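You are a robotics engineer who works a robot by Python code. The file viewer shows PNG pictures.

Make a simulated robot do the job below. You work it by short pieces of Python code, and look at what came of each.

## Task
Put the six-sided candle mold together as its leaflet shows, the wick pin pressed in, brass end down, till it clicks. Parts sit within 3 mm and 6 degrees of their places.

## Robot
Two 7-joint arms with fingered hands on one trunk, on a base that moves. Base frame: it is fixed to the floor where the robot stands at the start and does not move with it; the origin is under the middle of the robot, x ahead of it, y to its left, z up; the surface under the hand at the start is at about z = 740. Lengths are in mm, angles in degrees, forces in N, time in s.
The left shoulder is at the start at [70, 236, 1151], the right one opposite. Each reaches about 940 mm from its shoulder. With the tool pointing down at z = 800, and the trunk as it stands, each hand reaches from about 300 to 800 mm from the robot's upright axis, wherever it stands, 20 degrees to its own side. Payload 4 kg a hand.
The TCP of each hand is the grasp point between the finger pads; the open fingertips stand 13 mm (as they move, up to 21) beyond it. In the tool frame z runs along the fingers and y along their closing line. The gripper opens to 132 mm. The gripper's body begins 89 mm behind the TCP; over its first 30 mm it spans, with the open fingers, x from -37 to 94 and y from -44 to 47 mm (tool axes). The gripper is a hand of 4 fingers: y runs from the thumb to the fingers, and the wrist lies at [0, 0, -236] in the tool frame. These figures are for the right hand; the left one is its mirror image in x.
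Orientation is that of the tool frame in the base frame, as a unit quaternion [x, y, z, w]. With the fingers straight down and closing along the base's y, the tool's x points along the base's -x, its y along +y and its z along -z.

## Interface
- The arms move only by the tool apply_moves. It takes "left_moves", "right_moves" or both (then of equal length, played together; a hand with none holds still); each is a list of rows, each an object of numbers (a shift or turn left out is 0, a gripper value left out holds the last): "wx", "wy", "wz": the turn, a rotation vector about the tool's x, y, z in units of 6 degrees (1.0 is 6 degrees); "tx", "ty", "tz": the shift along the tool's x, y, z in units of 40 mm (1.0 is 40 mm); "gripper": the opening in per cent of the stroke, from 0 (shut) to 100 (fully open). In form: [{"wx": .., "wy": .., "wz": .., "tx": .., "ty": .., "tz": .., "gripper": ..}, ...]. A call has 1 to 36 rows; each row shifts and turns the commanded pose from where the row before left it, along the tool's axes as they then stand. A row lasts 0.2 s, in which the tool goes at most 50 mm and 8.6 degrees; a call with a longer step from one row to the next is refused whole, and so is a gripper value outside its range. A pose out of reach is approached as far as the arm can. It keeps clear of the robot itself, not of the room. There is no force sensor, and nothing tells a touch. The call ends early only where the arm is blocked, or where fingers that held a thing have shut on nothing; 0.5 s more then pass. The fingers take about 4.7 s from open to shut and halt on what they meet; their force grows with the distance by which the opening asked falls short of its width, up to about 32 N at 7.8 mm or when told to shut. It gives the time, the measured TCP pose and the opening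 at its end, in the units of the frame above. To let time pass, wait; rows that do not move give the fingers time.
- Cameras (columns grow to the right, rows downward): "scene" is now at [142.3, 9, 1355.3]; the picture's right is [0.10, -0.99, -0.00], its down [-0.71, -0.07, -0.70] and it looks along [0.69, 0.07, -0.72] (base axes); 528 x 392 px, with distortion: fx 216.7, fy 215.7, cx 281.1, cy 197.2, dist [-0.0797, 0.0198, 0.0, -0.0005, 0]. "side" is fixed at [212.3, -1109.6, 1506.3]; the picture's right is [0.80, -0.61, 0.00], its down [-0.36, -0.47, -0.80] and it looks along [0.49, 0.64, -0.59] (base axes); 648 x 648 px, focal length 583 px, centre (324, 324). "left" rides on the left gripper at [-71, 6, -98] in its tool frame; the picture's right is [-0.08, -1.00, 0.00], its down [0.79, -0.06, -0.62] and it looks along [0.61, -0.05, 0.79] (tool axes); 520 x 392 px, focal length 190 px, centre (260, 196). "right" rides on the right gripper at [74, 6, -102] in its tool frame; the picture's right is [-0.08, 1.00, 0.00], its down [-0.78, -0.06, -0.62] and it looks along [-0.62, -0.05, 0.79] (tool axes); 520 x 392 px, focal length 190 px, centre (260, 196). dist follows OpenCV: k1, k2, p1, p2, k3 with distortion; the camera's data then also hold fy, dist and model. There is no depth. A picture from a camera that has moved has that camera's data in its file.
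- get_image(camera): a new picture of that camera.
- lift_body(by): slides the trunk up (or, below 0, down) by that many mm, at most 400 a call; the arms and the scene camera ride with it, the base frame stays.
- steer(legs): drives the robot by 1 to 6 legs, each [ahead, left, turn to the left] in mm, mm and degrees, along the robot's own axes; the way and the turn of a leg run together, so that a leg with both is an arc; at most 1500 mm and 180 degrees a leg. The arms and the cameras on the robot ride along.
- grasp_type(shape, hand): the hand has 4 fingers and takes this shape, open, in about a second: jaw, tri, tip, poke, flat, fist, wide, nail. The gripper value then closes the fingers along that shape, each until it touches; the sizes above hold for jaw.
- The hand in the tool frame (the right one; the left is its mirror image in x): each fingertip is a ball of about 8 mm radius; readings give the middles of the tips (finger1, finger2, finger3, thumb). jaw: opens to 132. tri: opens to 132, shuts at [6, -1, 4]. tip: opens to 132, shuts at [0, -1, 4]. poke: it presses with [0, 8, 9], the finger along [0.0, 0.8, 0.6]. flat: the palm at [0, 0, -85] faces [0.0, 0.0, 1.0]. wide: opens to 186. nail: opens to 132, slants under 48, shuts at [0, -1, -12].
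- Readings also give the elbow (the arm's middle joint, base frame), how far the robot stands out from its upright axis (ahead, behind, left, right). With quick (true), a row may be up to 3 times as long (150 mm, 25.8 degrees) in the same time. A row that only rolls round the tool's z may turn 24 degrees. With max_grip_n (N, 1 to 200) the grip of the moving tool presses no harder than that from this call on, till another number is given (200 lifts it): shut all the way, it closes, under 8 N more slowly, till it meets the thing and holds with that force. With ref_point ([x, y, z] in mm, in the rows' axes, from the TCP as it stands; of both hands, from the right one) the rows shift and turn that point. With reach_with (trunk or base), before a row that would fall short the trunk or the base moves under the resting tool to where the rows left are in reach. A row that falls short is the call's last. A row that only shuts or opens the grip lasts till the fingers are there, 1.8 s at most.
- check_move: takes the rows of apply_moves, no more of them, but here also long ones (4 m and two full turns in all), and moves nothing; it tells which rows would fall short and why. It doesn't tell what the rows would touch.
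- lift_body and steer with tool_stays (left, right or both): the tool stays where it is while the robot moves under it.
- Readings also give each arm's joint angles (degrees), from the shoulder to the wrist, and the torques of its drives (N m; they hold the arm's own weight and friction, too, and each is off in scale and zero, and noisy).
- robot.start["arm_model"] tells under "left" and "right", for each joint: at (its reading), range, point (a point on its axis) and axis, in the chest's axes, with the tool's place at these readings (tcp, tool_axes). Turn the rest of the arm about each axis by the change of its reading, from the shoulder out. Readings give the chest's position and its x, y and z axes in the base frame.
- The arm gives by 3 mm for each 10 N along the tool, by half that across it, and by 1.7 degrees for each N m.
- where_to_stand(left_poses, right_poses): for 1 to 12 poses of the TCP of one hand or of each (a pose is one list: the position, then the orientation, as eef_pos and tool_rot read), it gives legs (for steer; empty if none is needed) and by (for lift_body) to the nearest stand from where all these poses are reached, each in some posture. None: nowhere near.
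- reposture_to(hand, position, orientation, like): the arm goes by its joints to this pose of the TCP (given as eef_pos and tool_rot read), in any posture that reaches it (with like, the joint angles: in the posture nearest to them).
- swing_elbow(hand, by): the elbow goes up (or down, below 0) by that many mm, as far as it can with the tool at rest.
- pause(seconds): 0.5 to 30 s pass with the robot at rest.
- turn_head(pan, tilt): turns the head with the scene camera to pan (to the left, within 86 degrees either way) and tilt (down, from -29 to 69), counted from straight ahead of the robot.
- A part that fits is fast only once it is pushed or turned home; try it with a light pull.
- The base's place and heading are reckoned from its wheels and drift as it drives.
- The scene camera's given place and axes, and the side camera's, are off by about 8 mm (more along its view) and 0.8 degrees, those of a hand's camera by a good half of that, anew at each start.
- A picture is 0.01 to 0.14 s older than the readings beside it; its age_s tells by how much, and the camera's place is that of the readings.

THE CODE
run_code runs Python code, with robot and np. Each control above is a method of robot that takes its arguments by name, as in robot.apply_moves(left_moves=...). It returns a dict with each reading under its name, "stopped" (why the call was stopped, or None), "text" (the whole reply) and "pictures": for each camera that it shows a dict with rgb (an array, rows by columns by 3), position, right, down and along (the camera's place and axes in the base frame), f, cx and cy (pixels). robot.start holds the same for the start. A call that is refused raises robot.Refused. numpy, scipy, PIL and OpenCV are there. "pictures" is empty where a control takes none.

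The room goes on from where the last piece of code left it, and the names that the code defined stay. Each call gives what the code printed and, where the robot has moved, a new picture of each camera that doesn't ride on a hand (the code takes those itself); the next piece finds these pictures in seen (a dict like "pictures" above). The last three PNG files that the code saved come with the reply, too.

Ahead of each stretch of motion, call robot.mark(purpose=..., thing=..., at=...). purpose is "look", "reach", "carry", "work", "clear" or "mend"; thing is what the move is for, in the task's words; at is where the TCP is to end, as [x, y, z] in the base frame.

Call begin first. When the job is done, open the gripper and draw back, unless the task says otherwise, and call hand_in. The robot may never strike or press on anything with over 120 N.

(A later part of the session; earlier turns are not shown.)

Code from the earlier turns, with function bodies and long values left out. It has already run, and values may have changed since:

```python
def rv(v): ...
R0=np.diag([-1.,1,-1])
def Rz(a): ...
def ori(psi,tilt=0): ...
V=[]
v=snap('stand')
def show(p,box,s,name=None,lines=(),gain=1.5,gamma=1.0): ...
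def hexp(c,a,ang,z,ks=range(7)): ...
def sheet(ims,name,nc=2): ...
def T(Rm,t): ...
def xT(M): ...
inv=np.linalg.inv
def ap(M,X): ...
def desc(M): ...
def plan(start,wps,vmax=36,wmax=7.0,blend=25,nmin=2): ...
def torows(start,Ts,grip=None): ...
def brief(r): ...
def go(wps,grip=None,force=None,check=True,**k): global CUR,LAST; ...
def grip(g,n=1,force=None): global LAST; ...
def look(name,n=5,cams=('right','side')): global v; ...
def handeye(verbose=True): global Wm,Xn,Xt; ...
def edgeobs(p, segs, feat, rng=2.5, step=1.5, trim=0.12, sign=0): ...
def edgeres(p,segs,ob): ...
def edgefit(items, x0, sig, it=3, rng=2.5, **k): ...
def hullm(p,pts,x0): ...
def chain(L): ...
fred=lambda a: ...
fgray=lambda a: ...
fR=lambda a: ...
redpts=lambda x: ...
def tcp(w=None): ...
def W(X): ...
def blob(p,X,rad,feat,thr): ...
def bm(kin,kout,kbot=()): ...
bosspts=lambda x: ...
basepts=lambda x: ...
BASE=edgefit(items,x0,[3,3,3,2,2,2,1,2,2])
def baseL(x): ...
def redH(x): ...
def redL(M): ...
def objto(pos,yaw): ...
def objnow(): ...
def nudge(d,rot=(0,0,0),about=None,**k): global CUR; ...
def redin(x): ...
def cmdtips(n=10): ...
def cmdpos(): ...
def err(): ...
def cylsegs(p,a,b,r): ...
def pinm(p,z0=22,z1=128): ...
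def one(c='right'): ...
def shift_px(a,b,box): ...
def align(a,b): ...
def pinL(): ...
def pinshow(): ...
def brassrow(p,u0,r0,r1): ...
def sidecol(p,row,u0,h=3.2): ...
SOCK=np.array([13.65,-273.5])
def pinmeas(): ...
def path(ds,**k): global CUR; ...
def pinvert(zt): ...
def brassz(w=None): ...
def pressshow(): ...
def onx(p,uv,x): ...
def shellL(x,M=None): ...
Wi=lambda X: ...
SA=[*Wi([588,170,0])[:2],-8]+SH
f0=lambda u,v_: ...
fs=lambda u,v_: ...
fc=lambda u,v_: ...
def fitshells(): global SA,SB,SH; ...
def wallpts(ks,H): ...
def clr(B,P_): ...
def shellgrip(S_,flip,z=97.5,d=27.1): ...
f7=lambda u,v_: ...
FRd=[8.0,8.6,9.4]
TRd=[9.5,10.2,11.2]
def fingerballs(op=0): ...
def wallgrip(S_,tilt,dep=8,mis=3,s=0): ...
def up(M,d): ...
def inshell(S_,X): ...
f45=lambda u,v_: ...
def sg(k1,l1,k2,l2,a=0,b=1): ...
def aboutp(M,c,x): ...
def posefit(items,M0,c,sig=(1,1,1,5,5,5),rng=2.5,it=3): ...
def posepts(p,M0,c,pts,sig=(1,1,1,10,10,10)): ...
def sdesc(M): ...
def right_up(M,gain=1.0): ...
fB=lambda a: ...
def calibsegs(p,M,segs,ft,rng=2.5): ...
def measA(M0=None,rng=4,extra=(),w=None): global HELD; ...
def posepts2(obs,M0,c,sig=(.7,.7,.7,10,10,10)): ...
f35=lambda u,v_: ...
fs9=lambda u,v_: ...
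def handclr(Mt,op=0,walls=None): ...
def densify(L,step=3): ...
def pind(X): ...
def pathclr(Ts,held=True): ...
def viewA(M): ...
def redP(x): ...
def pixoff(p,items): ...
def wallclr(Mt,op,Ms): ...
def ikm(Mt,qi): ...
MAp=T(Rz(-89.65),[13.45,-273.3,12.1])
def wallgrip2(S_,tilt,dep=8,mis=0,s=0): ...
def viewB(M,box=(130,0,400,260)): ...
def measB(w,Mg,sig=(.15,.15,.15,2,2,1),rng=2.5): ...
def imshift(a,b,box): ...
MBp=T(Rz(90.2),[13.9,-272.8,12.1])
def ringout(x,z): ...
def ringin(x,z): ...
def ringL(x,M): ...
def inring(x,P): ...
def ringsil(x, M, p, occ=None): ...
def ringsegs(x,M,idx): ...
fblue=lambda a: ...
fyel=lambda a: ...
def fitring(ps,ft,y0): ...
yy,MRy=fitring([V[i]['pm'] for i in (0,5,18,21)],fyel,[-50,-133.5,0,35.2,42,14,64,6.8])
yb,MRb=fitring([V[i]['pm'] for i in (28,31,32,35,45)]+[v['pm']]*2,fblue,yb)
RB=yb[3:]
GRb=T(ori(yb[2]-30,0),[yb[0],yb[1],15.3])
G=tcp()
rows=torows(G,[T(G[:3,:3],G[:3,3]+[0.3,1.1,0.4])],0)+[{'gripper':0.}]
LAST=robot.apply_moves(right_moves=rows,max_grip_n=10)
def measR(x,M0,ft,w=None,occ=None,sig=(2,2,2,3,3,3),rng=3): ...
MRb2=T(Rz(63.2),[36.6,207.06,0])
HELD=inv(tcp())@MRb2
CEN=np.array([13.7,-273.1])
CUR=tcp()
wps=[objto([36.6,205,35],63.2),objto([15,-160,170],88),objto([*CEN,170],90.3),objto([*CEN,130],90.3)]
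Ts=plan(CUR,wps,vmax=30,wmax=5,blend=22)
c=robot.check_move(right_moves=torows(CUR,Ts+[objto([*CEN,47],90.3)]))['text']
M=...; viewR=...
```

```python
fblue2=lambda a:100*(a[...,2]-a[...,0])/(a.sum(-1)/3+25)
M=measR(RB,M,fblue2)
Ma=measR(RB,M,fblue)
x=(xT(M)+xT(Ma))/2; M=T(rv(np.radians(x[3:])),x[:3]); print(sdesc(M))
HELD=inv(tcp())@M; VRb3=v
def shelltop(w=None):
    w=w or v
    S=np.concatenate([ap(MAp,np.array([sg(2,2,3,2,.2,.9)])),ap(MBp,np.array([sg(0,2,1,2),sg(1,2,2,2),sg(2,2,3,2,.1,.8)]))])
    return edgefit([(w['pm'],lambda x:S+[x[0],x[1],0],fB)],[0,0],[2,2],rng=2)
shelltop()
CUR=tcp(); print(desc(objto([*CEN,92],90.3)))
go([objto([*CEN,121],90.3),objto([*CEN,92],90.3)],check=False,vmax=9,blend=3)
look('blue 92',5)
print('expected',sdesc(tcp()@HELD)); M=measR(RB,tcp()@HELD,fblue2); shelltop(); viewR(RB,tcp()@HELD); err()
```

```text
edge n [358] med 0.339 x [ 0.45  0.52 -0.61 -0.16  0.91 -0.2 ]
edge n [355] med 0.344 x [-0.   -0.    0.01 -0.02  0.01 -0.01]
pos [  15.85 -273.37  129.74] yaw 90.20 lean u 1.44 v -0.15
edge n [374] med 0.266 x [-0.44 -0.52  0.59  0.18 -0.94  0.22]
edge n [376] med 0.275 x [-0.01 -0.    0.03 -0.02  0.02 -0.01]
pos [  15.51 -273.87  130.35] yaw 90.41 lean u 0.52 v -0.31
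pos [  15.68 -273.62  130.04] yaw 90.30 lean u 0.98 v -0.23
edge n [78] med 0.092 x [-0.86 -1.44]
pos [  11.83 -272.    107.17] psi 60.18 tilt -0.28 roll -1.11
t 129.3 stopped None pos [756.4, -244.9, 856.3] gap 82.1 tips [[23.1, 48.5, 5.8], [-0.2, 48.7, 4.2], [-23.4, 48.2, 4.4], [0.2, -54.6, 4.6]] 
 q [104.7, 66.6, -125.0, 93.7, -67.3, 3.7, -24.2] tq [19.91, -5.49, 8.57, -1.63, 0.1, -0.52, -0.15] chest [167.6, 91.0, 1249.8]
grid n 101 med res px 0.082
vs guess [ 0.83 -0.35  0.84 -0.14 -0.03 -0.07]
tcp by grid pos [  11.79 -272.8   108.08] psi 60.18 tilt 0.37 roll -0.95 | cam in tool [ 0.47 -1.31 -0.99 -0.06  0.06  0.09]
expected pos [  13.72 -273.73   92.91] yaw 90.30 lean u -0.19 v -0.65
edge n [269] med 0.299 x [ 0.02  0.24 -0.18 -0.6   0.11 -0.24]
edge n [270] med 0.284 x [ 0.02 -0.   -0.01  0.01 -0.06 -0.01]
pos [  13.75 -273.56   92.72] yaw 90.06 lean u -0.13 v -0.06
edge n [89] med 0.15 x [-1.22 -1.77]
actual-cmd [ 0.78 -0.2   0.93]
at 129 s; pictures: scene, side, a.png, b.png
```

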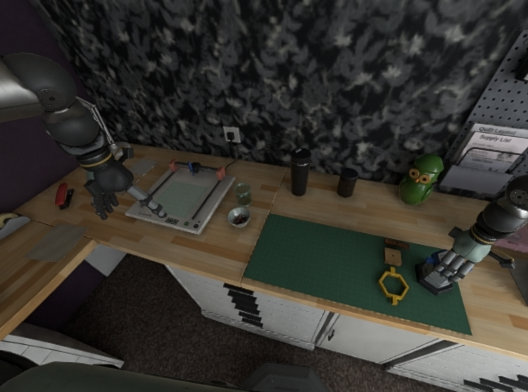

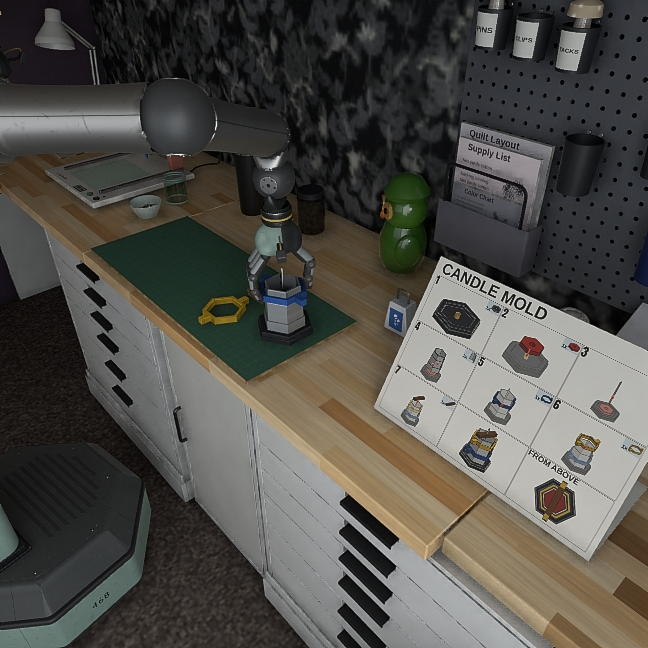

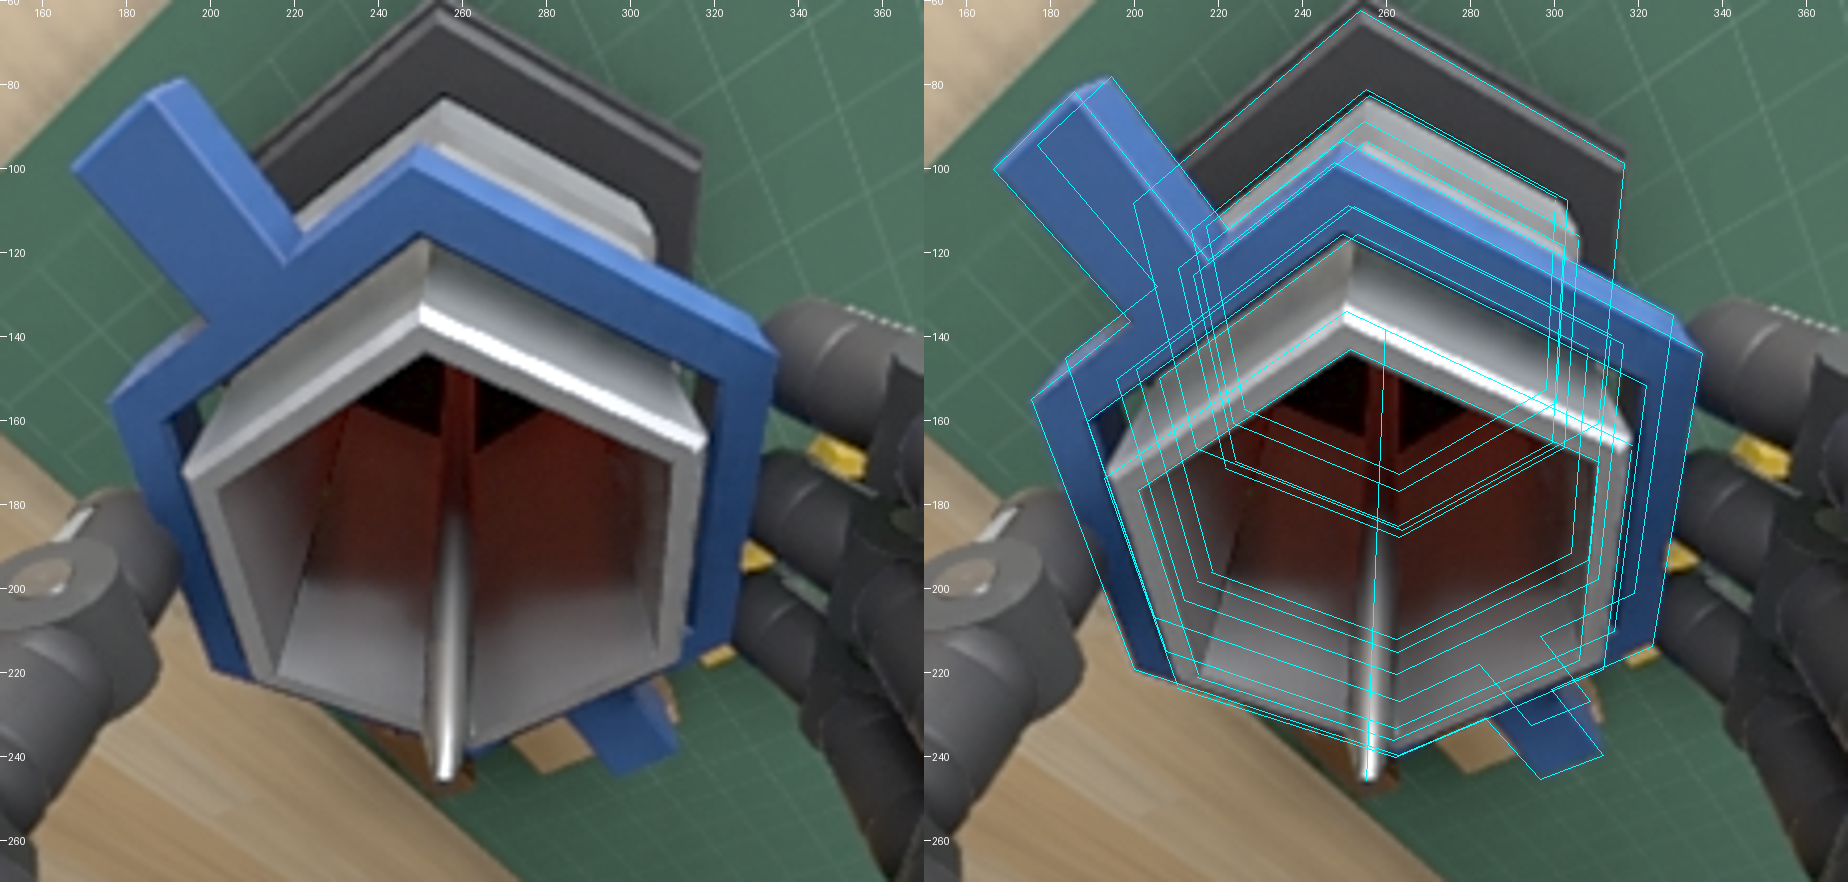

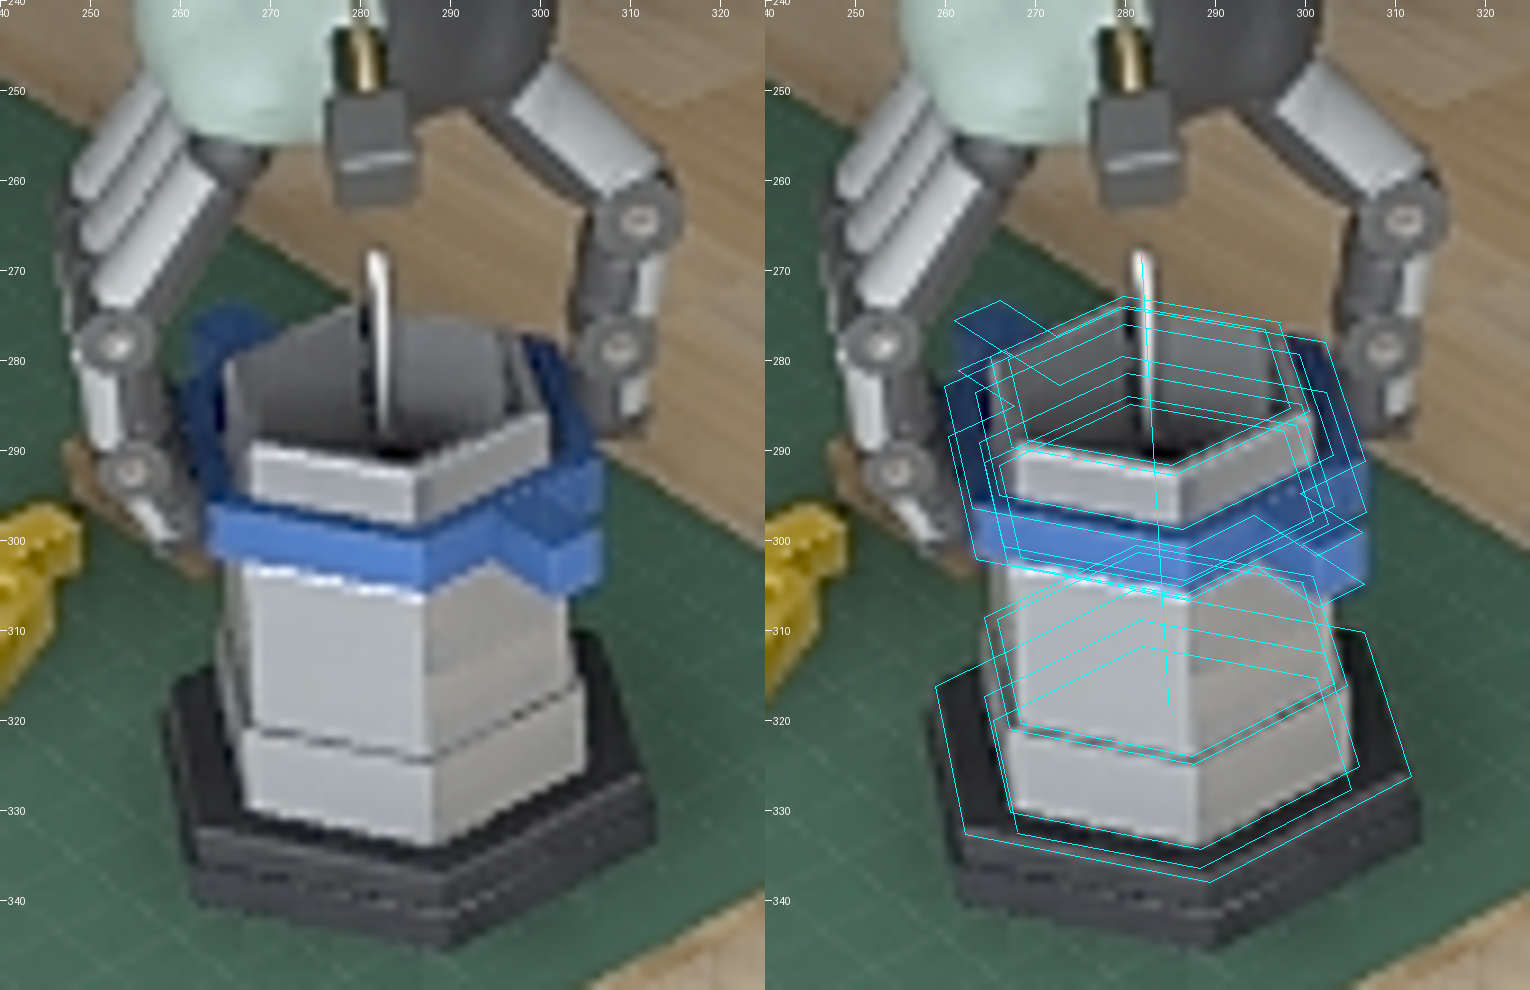

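```python
def shelltop(w=None):
    w=w or v
    S=np.concatenate([ap(MAp,np.array([sg(0,1,1,1),sg(1,1,2,1),sg(2,1,3,1,.1,.6)])),ap(MBp,np.array([sg(2,1,3,1,.3,.9)]))])
    return edgefit([(w['pm'],lambda x:S+[x[0],x[1],0],fB)],[0,0],[2,2],rng=2)
shelltop(); VRb4=v
BOXR=[(162,74,200,106),(235,92,270,112)]
path([[0,0.5,-2],[0,0.5,-14]],vmax=4)
look('blue 79',5)
print('expected',sdesc(tcp()@HELD)); print([imshift(VRb4['pm'],v['pm'],b) for b in BOXR]); shelltop(); viewR(RB,tcp()@HELD); err()
```

```text
edge n [88] med 0.127 x [0.2  0.16]
t 130.7 stopped None pos [758.0, -244.8, 842.3] gap 82.0 tips [[23.1, 48.5, 5.8], [-0.2, 48.7, 4.2], [-23.4, 48.2, 4.4], [0.2, -54.6, 4.6]] 
 q [102.6, 66.0, -125.1, 92.7, -65.3, 3.3, -24.4] tq [19.52, -3.88, 7.56, -1.63, 0.16, -0.62, -0.09] chest [167.6, 91.1, 1249.8]
grid n 107 med res px 0.072
vs guess [-0.32 -0.75 -1.64  0.    0.03 -0.03]
tcp by grid pos [  12.23 -272.46   93.19] psi 60.22 tilt 0.37 roll -0.94 | cam in tool [-0.89  0.02  0.69  0.15 -0.07  0.26]
expected pos [  14.16 -273.39   78.02] yaw 90.34 lean u -0.18 v -0.65
[(array([-0.48, -0.4 ]), 0.84), (array([0.86, 0.76]), 0.94)]
edge n [98] med 0.112 x [0.18 0.18]
actual-cmd [ 1.13 -0.39  0.13]
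at 131 s; pictures: scene, side, a.png, b.png
```

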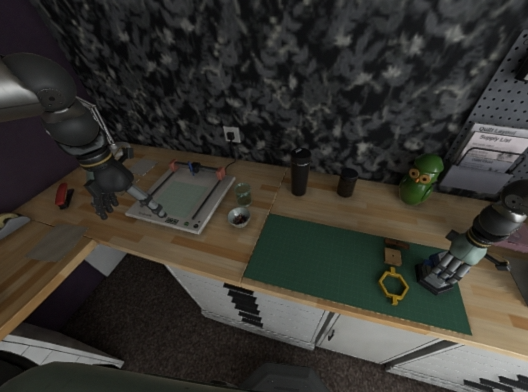

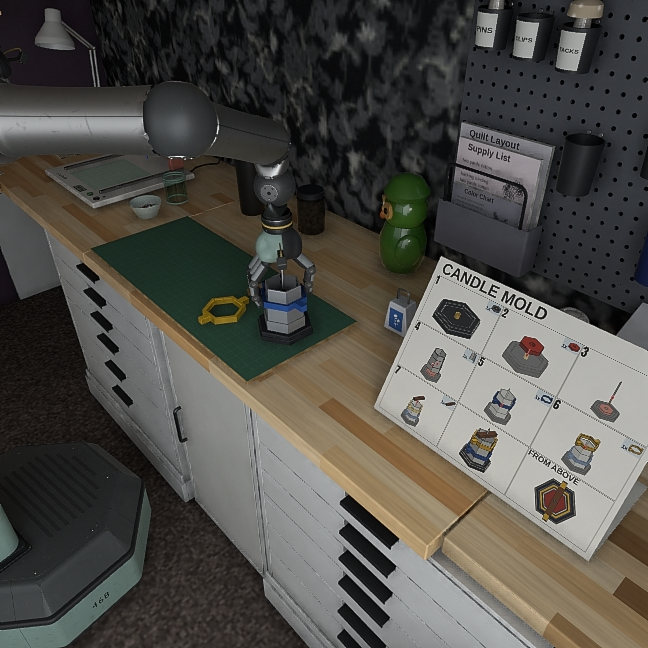

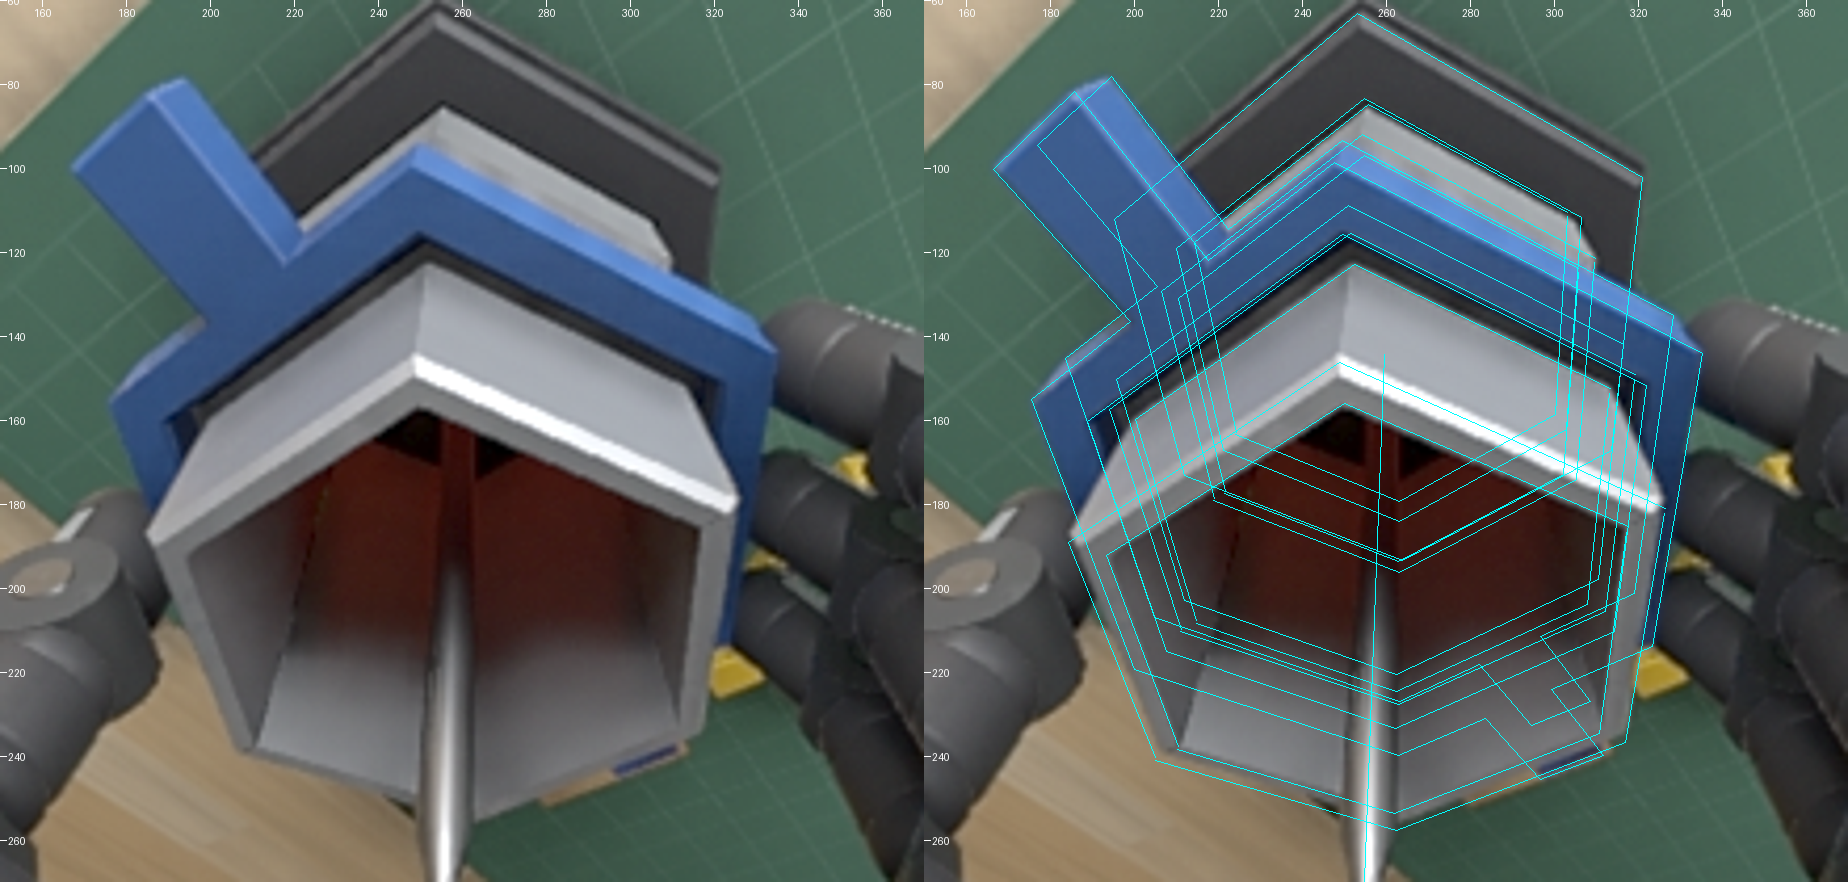

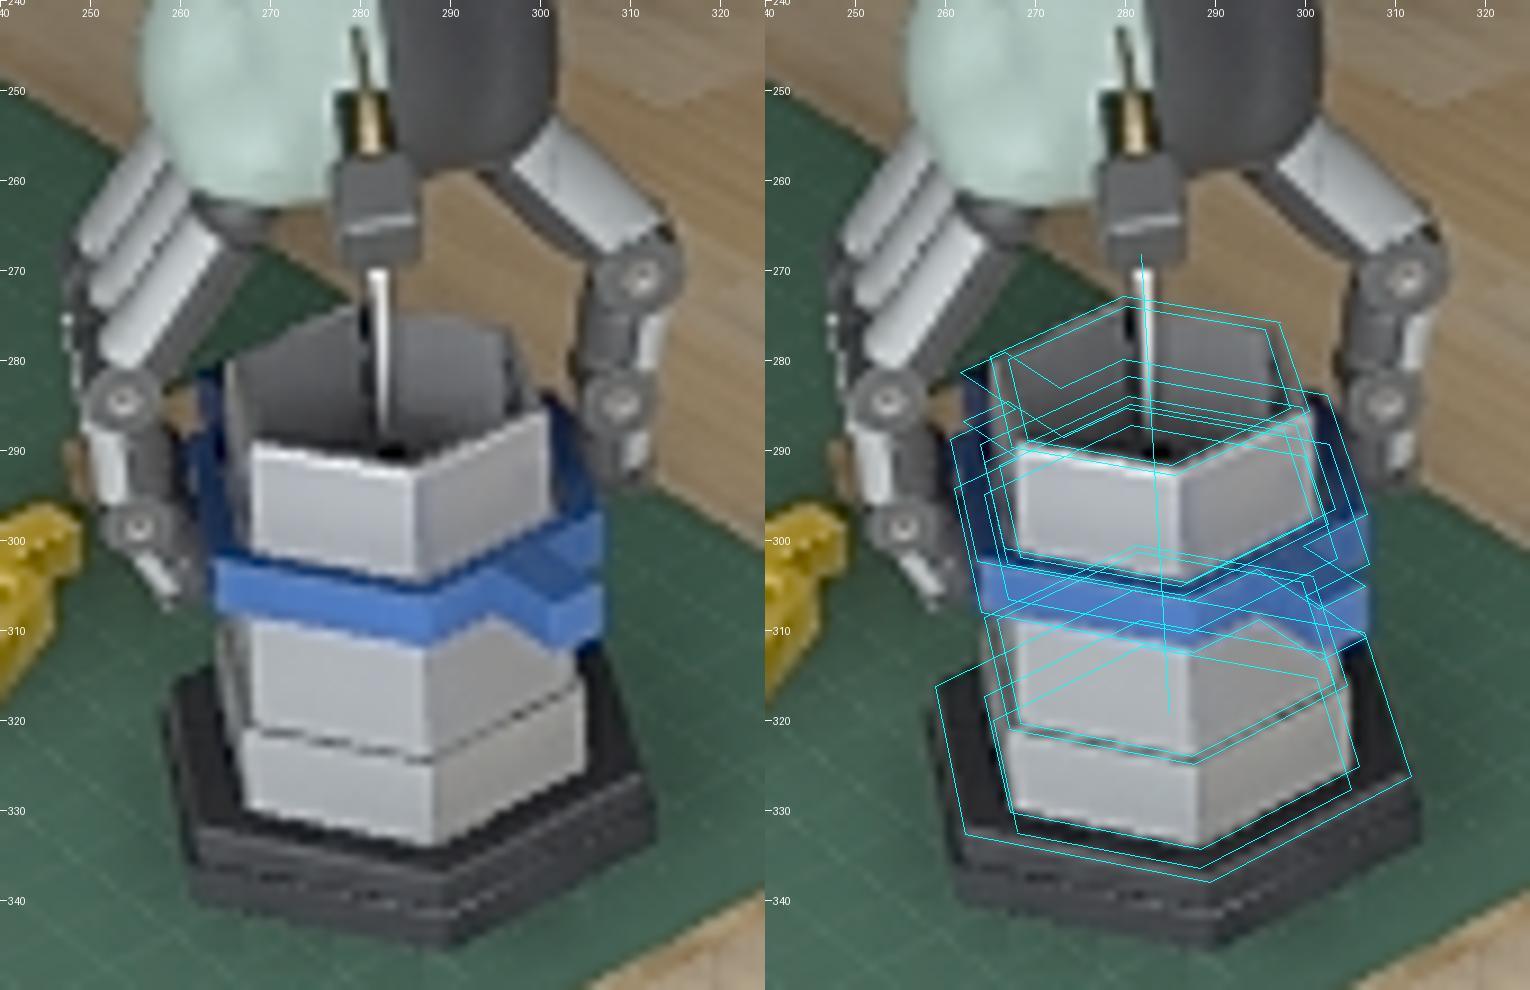

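```python
path([[-0.3,0.3,-30.9]],vmax=6.5)
look('blue 47',5)
print('expected',sdesc(tcp()@HELD)); shelltop(); viewR(RB,tcp()@HELD,(140,60,380,392)); err()
```

```text
t 132.5 stopped None pos [757.1, -243.6, 810.4] gap 81.9 tips [[23.1, 48.5, 5.8], [-0.2, 48.7, 4.2], [-23.4, 48.2, 4.4], [0.2, -54.6, 4.6]] 
 q [98.1, 64.6, -125.3, 90.7, -61.0, 2.4, -24.6] tq [19.95, -3.1, 7.97, -1.49, 0.22, -0.57, -0.04] chest [167.7, 91.1, 1249.8]
grid n 69 med res px 0.084
vs guess [-0.44  1.5   0.44 -0.18 -0.08  0.07]
tcp by grid pos [  11.44 -271.63   61.83] psi 60.20 tilt 0.41 roll -0.94 | cam in tool [1.17 0.55 0.95 0.06 0.16 0.02]
expected pos [  13.37 -272.55   46.66] yaw 90.32 lean u -0.20 v -0.69
edge n [122] med 0.074 x [-0. -0.]
actual-cmd [ 0.75  0.15 -0.38]
at 132 s; pictures: scene, side, b.png
```

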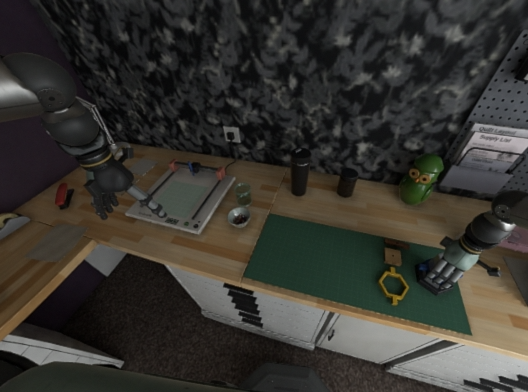

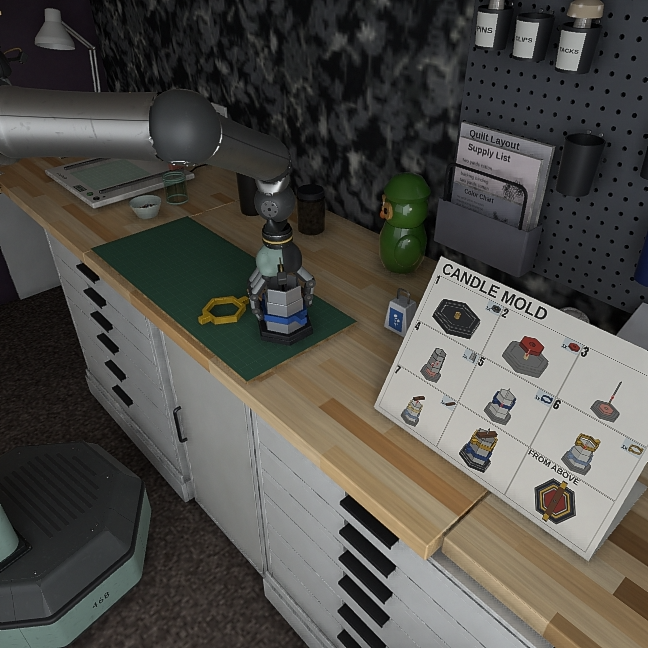

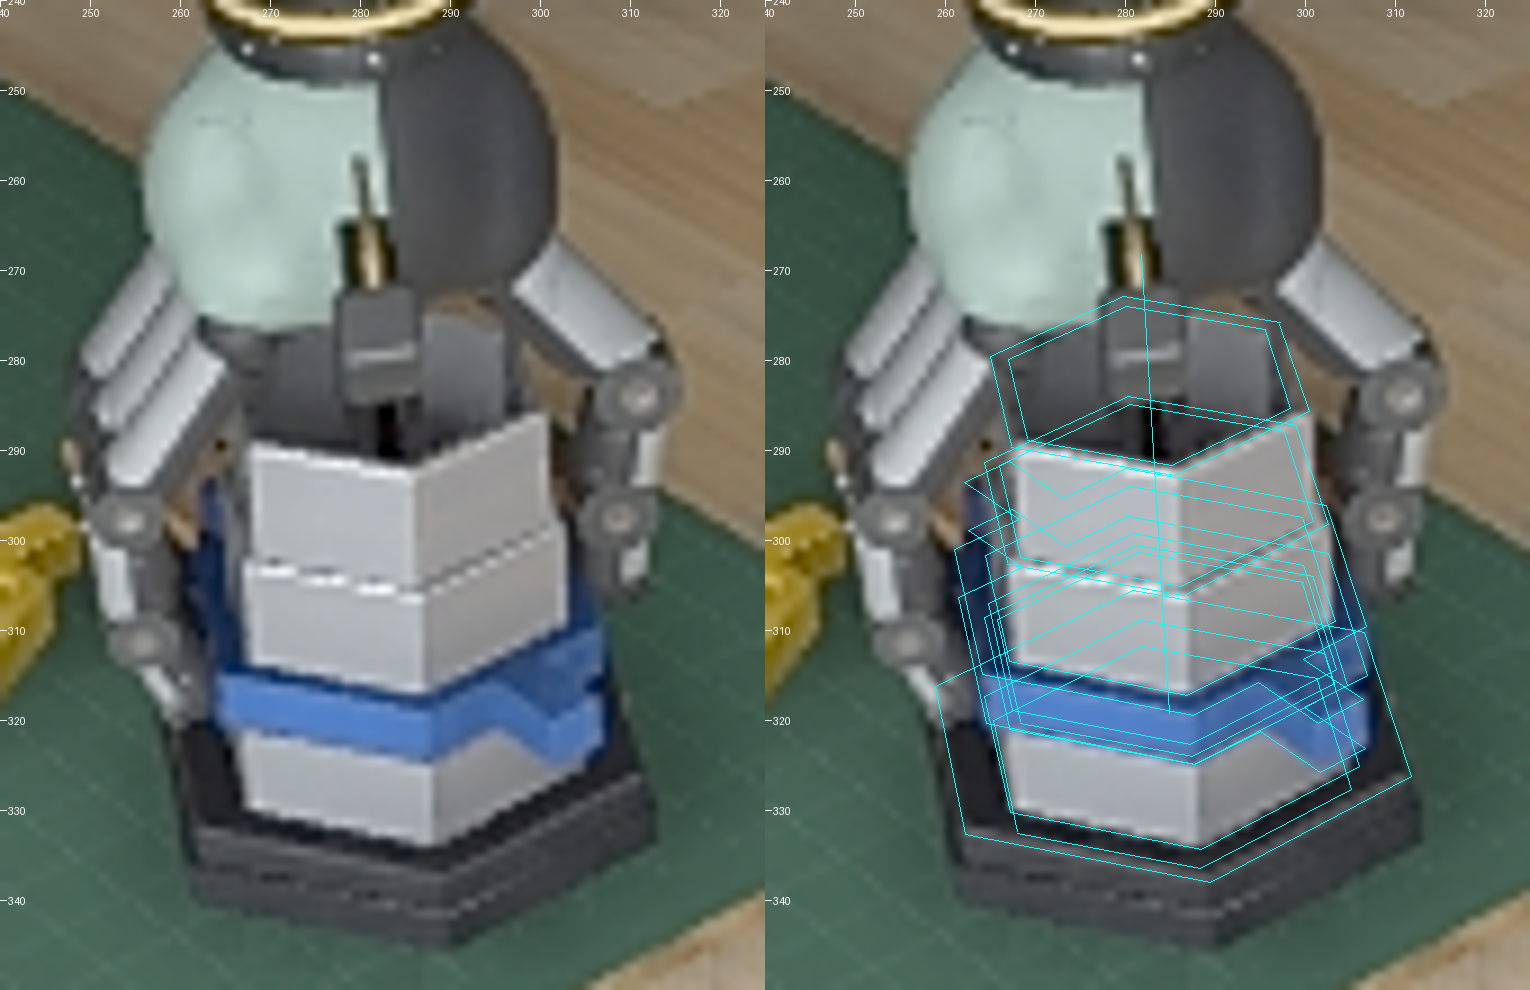

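```python
G=tcp()
robot.mark(purpose='clear',thing='blue ring',at=W(G[:3,3]+[0,0,115]))
grip(78,1)
look('blue released',5)
MRbp=T(Rz(90.3),[*CEN,42.4])
def viewR(x,M,box=(150,60,370,270),extra=()):
    L=ringL(x,M)[:3]+[l for s in (MAp,MBp) for l in shellL(SA,s)[1:5]]+baseL(BASE)[:2]+pinvert(151.9)+list(extra)
    sheet([show(v['pm'],box,4,None,l,gamma=.7,gain=1.2) for l in ([],L)],'a.png')
    sheet([show(v['sm'],(240,240,325,350),9,None,l,gamma=.7,gain=1.2) for l in ([],L)],'b.png')
shelltop(); viewR(RB,MRbp)
```

```text
t 134.0 stopped None pos [757.1, -243.8, 810.7] gap 101.6 tips [[23.1, 59.0, 5.0], [-0.1, 59.3, 5.0], [-23.2, 58.3, 4.5], [-0.3, -61.4, 3.8]] 
 q [98.1, 64.6, -125.3, 90.7, -61.0, 2.4, -24.6] tq [19.99, -2.94, 8.63, -1.23, 0.1, -0.42, -0.16] chest [167.6, 91.1, 1249.8]
grid n 74 med res px 0.067
vs guess [ 0.03  0.04  0.04  0.01 -0.01 -0.01]
tcp by grid pos [  11.52 -271.77   62.06] psi 60.21 tilt 0.44 roll -0.99 | cam in tool [ 1.12  0.5   1.01 -0.06  0.16  0.01]
edge n [122] med 0.081 x [0.02 0.03]
at 134 s; pictures: scene, side, a.png, b.png
```

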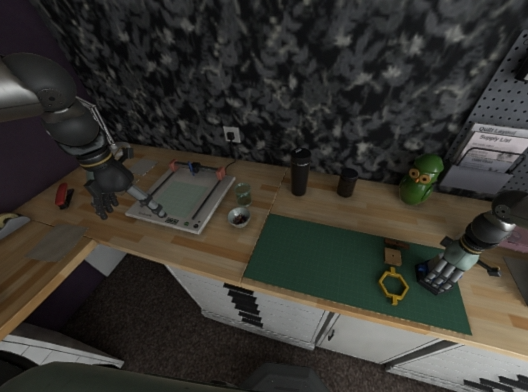

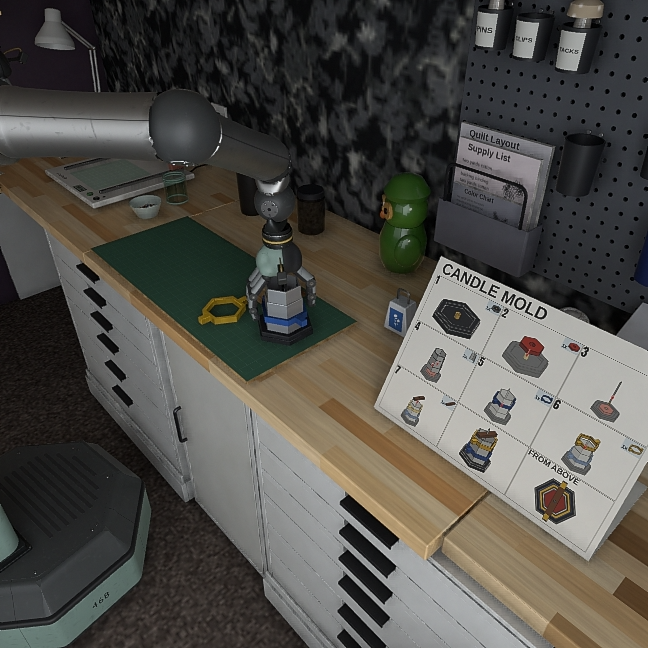

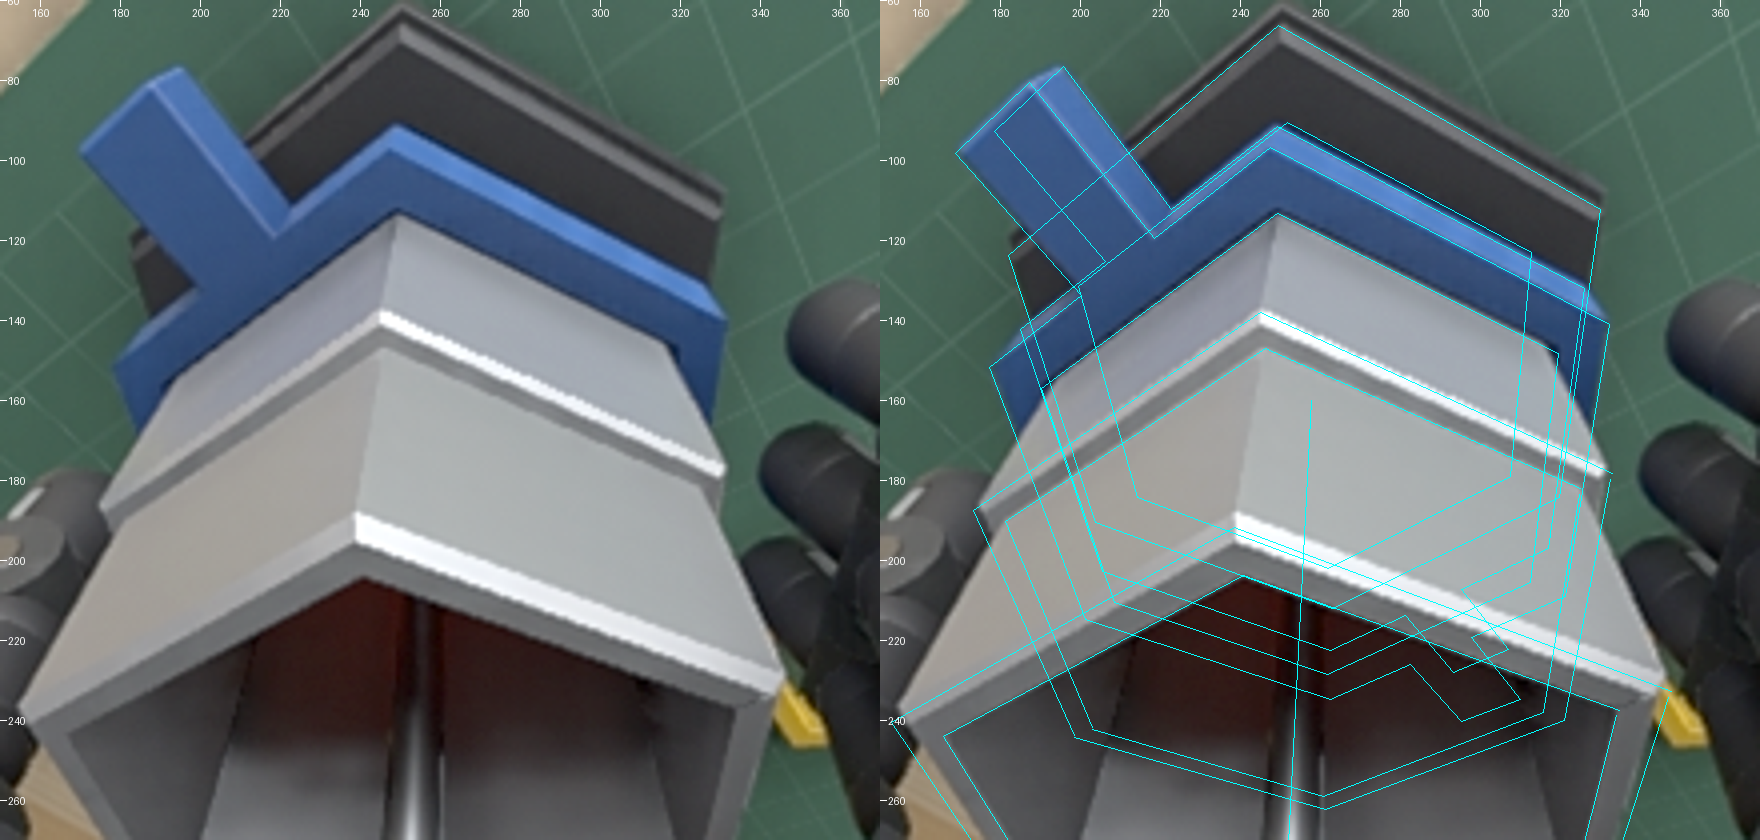

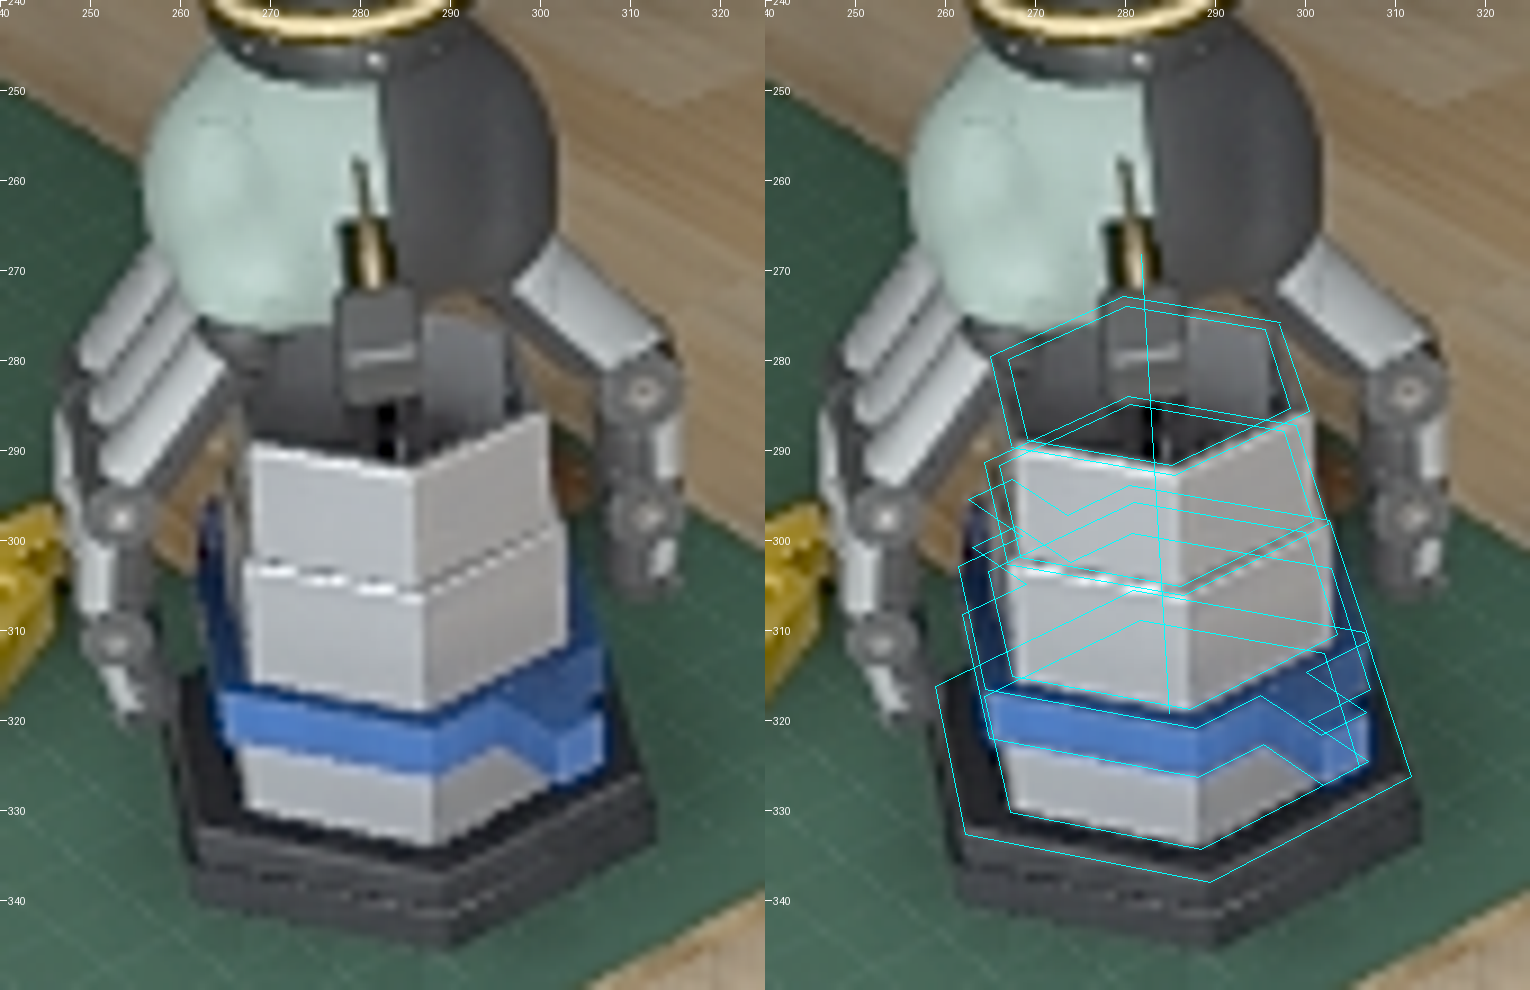

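```python
def jawballs(gap):
    op=gap/2; B=[]
    for x in (23,0,-23):
        J=np.array([[x,8+op,5],[x,20+op*.9,-13],[x,37.6+op*.58,-43],[x,29,-89]])
        for i in range(3): B+=[[*(J[i]*(1-s)+s*J[i+1]),FRd[i]] for s in np.linspace(0,1,8)]
    J=np.array([[0,-10.5-op,4],[0,-21-op*.92,-17],[0,-41.5-op*.58,-47],[0,-31,-89]])
    for i in range(3): B+=[[*(J[i]*(1-s)+s*J[i+1]),TRd[i]] for s in np.linspace(0,1,8)]
    B+=[[78,6,-108,22],[0,0,-135,46]]
    return np.array(B)
def dens(Ls,st=3): return np.vstack([a+np.outer(np.linspace(0,1,int(np.linalg.norm(b-a)/st)+2),b-a) for L in Ls for a,b in zip(L[:-1],L[1:])])
MOLD=dens([hexp(CEN,34 if z>88 else 37.3,0,z) for z in np.arange(117.2,19,-4)]+ringL(RB,MRbp)+[np.array([[*SOCK,110],[*SOCK,154.]])]+[hexp(CEN,56,0,19)])
def moldclr(Mt,gap,P=None):
    B=jawballs(gap); return round(float(clr(np.c_[ap(Mt,B[:,:3]),B[:,3]],MOLD if P is None else P)),1)
CUR=tcp(); G=CUR.copy()
GRy=T(ori(yy[2]+30,0),[yy[0],yy[1],14.3]); GRy[:3,3]+=GRy[:3,1]*1.2
wps=[T(ori(60,0),[13,-272.5,165]),T(ori(40,0),[-42,-160,150]),up(GRy,[-2,3,85]),up(GRy,[0,0,28])]
Ts=plan(CUR,wps,vmax=26,wmax=5,blend=28)
for t in Ts: print(desc(t),moldclr(t,102))
print(moldclr(GRy,102))
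print(robot.check_move(right_moves=torows(CUR,Ts))['text'][:100])
```

```text
pos [  11.66 -271.84   71.86] psi 60.19 tilt 0.39 roll -0.90 7.0
pos [  11.94 -271.98   91.45] psi 60.15 tilt 0.31 roll -0.71 12.9
pos [  12.29 -272.15  115.94] psi 60.10 tilt 0.21 roll -0.47 16.4
pos [  12.59 -272.2   140.43] psi 60.03 tilt 0.10 roll -0.24 23.1
pos [   7.58 -261.49  160.26] psi 58.05 tilt 0.01 roll -0.03 32.9
pos [  -3.02 -239.72  160.63] psi 54.17 tilt 0.00 roll -0.00 23.9
pos [ -13.71 -217.87  157.72] psi 50.29 tilt 0.00 roll -0.00 16.3
pos [ -24.39 -196.03  154.8 ] psi 46.40 tilt 0.00 roll -0.00 24.1
pos [ -34.9  -174.33  150.77] psi 42.44 tilt 0.00 roll -0.00 25.9
pos [ -43.44 -155.23  138.43] psi 38.13 tilt 0.00 roll -0.00 30.0
pos [ -48.59 -141.74  118.77] psi 34.08 tilt 0.00 roll -0.00 35.1
pos [ -51.44 -133.5    95.97] psi 31.27 tilt 0.00 roll -0.00 37.8
pos [ -51.83 -131.56   71.63] psi 30.32 tilt 0.00 roll -0.00 27.3
pos [ -51.15 -132.58   52.08] psi 30.32 tilt -0.00 roll 0.00 20.5
pos [ -50.81 -133.1    42.3 ] psi 30.32 tilt -0.00 roll 0.00 17.4
13.9
every row is in reach
right fingertips at the last pose, as now bent (base frame): [[631.0, -76.0, 7
at 134 s; pictures: scene, side
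```

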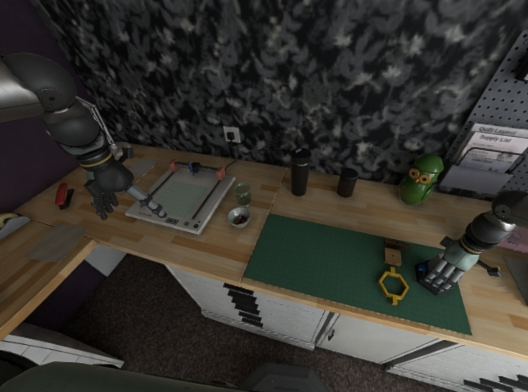

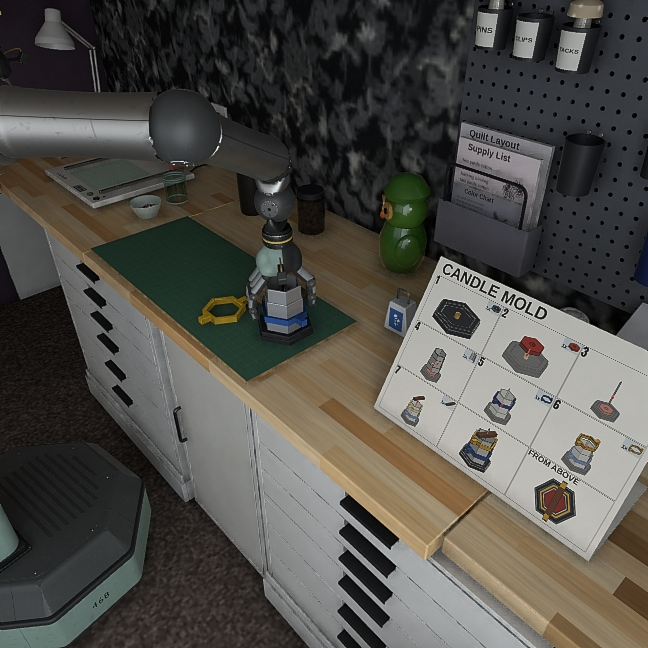

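```python
wps[0]=T(ori(60,0),[13,-272.5,170]); wps[1]=T(ori(42,0),[-42,-160,156]); wps[-1]=up(GRy,[0,0,3.5])
robot.mark(purpose='reach',thing='yellow ring',at=W(GRy[:3,3]))
go(wps,check=False,vmax=24,wmax=5,blend=28)
look('at yellow',5); VRy1=v
yy,MRy=fitring([V[i]['pm'] for i in (0,5,18,21)]+[v['pm']],fyel,yy); RY=yy[3:]
print('ring in tool',xT(inv(tcp())@MRy@T(Rz(30)@R0,[0,0,0])))
show(v['pm'],(0,20,440,330),3.5,'a.png',ringL(RY,MRy),gamma=.7,gain=1.2)
```

```text
t 137.9 stopped None pos [683.8, -111.8, 766.7] gap 101.8 tips [[23.1, 59.0, 5.0], [-0.1, 59.3, 5.0], [-23.2, 58.3, 4.5], [-0.3, -61.4, 3.8]] 
 q [89.3, 54.5, -121.8, 104.7, -58.5, -8.2, 27.3] tq [20.29, -0.16, 7.51, -0.07, 0.13, -0.29, -0.14] chest [167.6, 91.6, 1250.1]
grid n 136 med res px 0.046
vs guess [ 0.5  -1.92 -1.    0.18  0.05 -0.01]
tcp by grid pos [ -51.09 -134.14   18.19] psi 30.50 tilt -0.24 roll 0.16 | cam in tool [-1.4  -0.75  0.31 -0.05  0.    0.1 ]
edge n [155, 207, 210, 211, 346] med 0.135 x [ -50.23 -134.04    0.54   35.14   41.95   14.31   63.76    6.65]
edge n [155, 208, 210, 211, 347] med 0.136 x [ -50.23 -134.04    0.54   35.14   41.95   14.31   63.76    6.65]
ring in tool [-0.87 -0.4  18.18  0.16 -0.24 -0.05]
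at 138 s; pictures: scene, side, a.png
```

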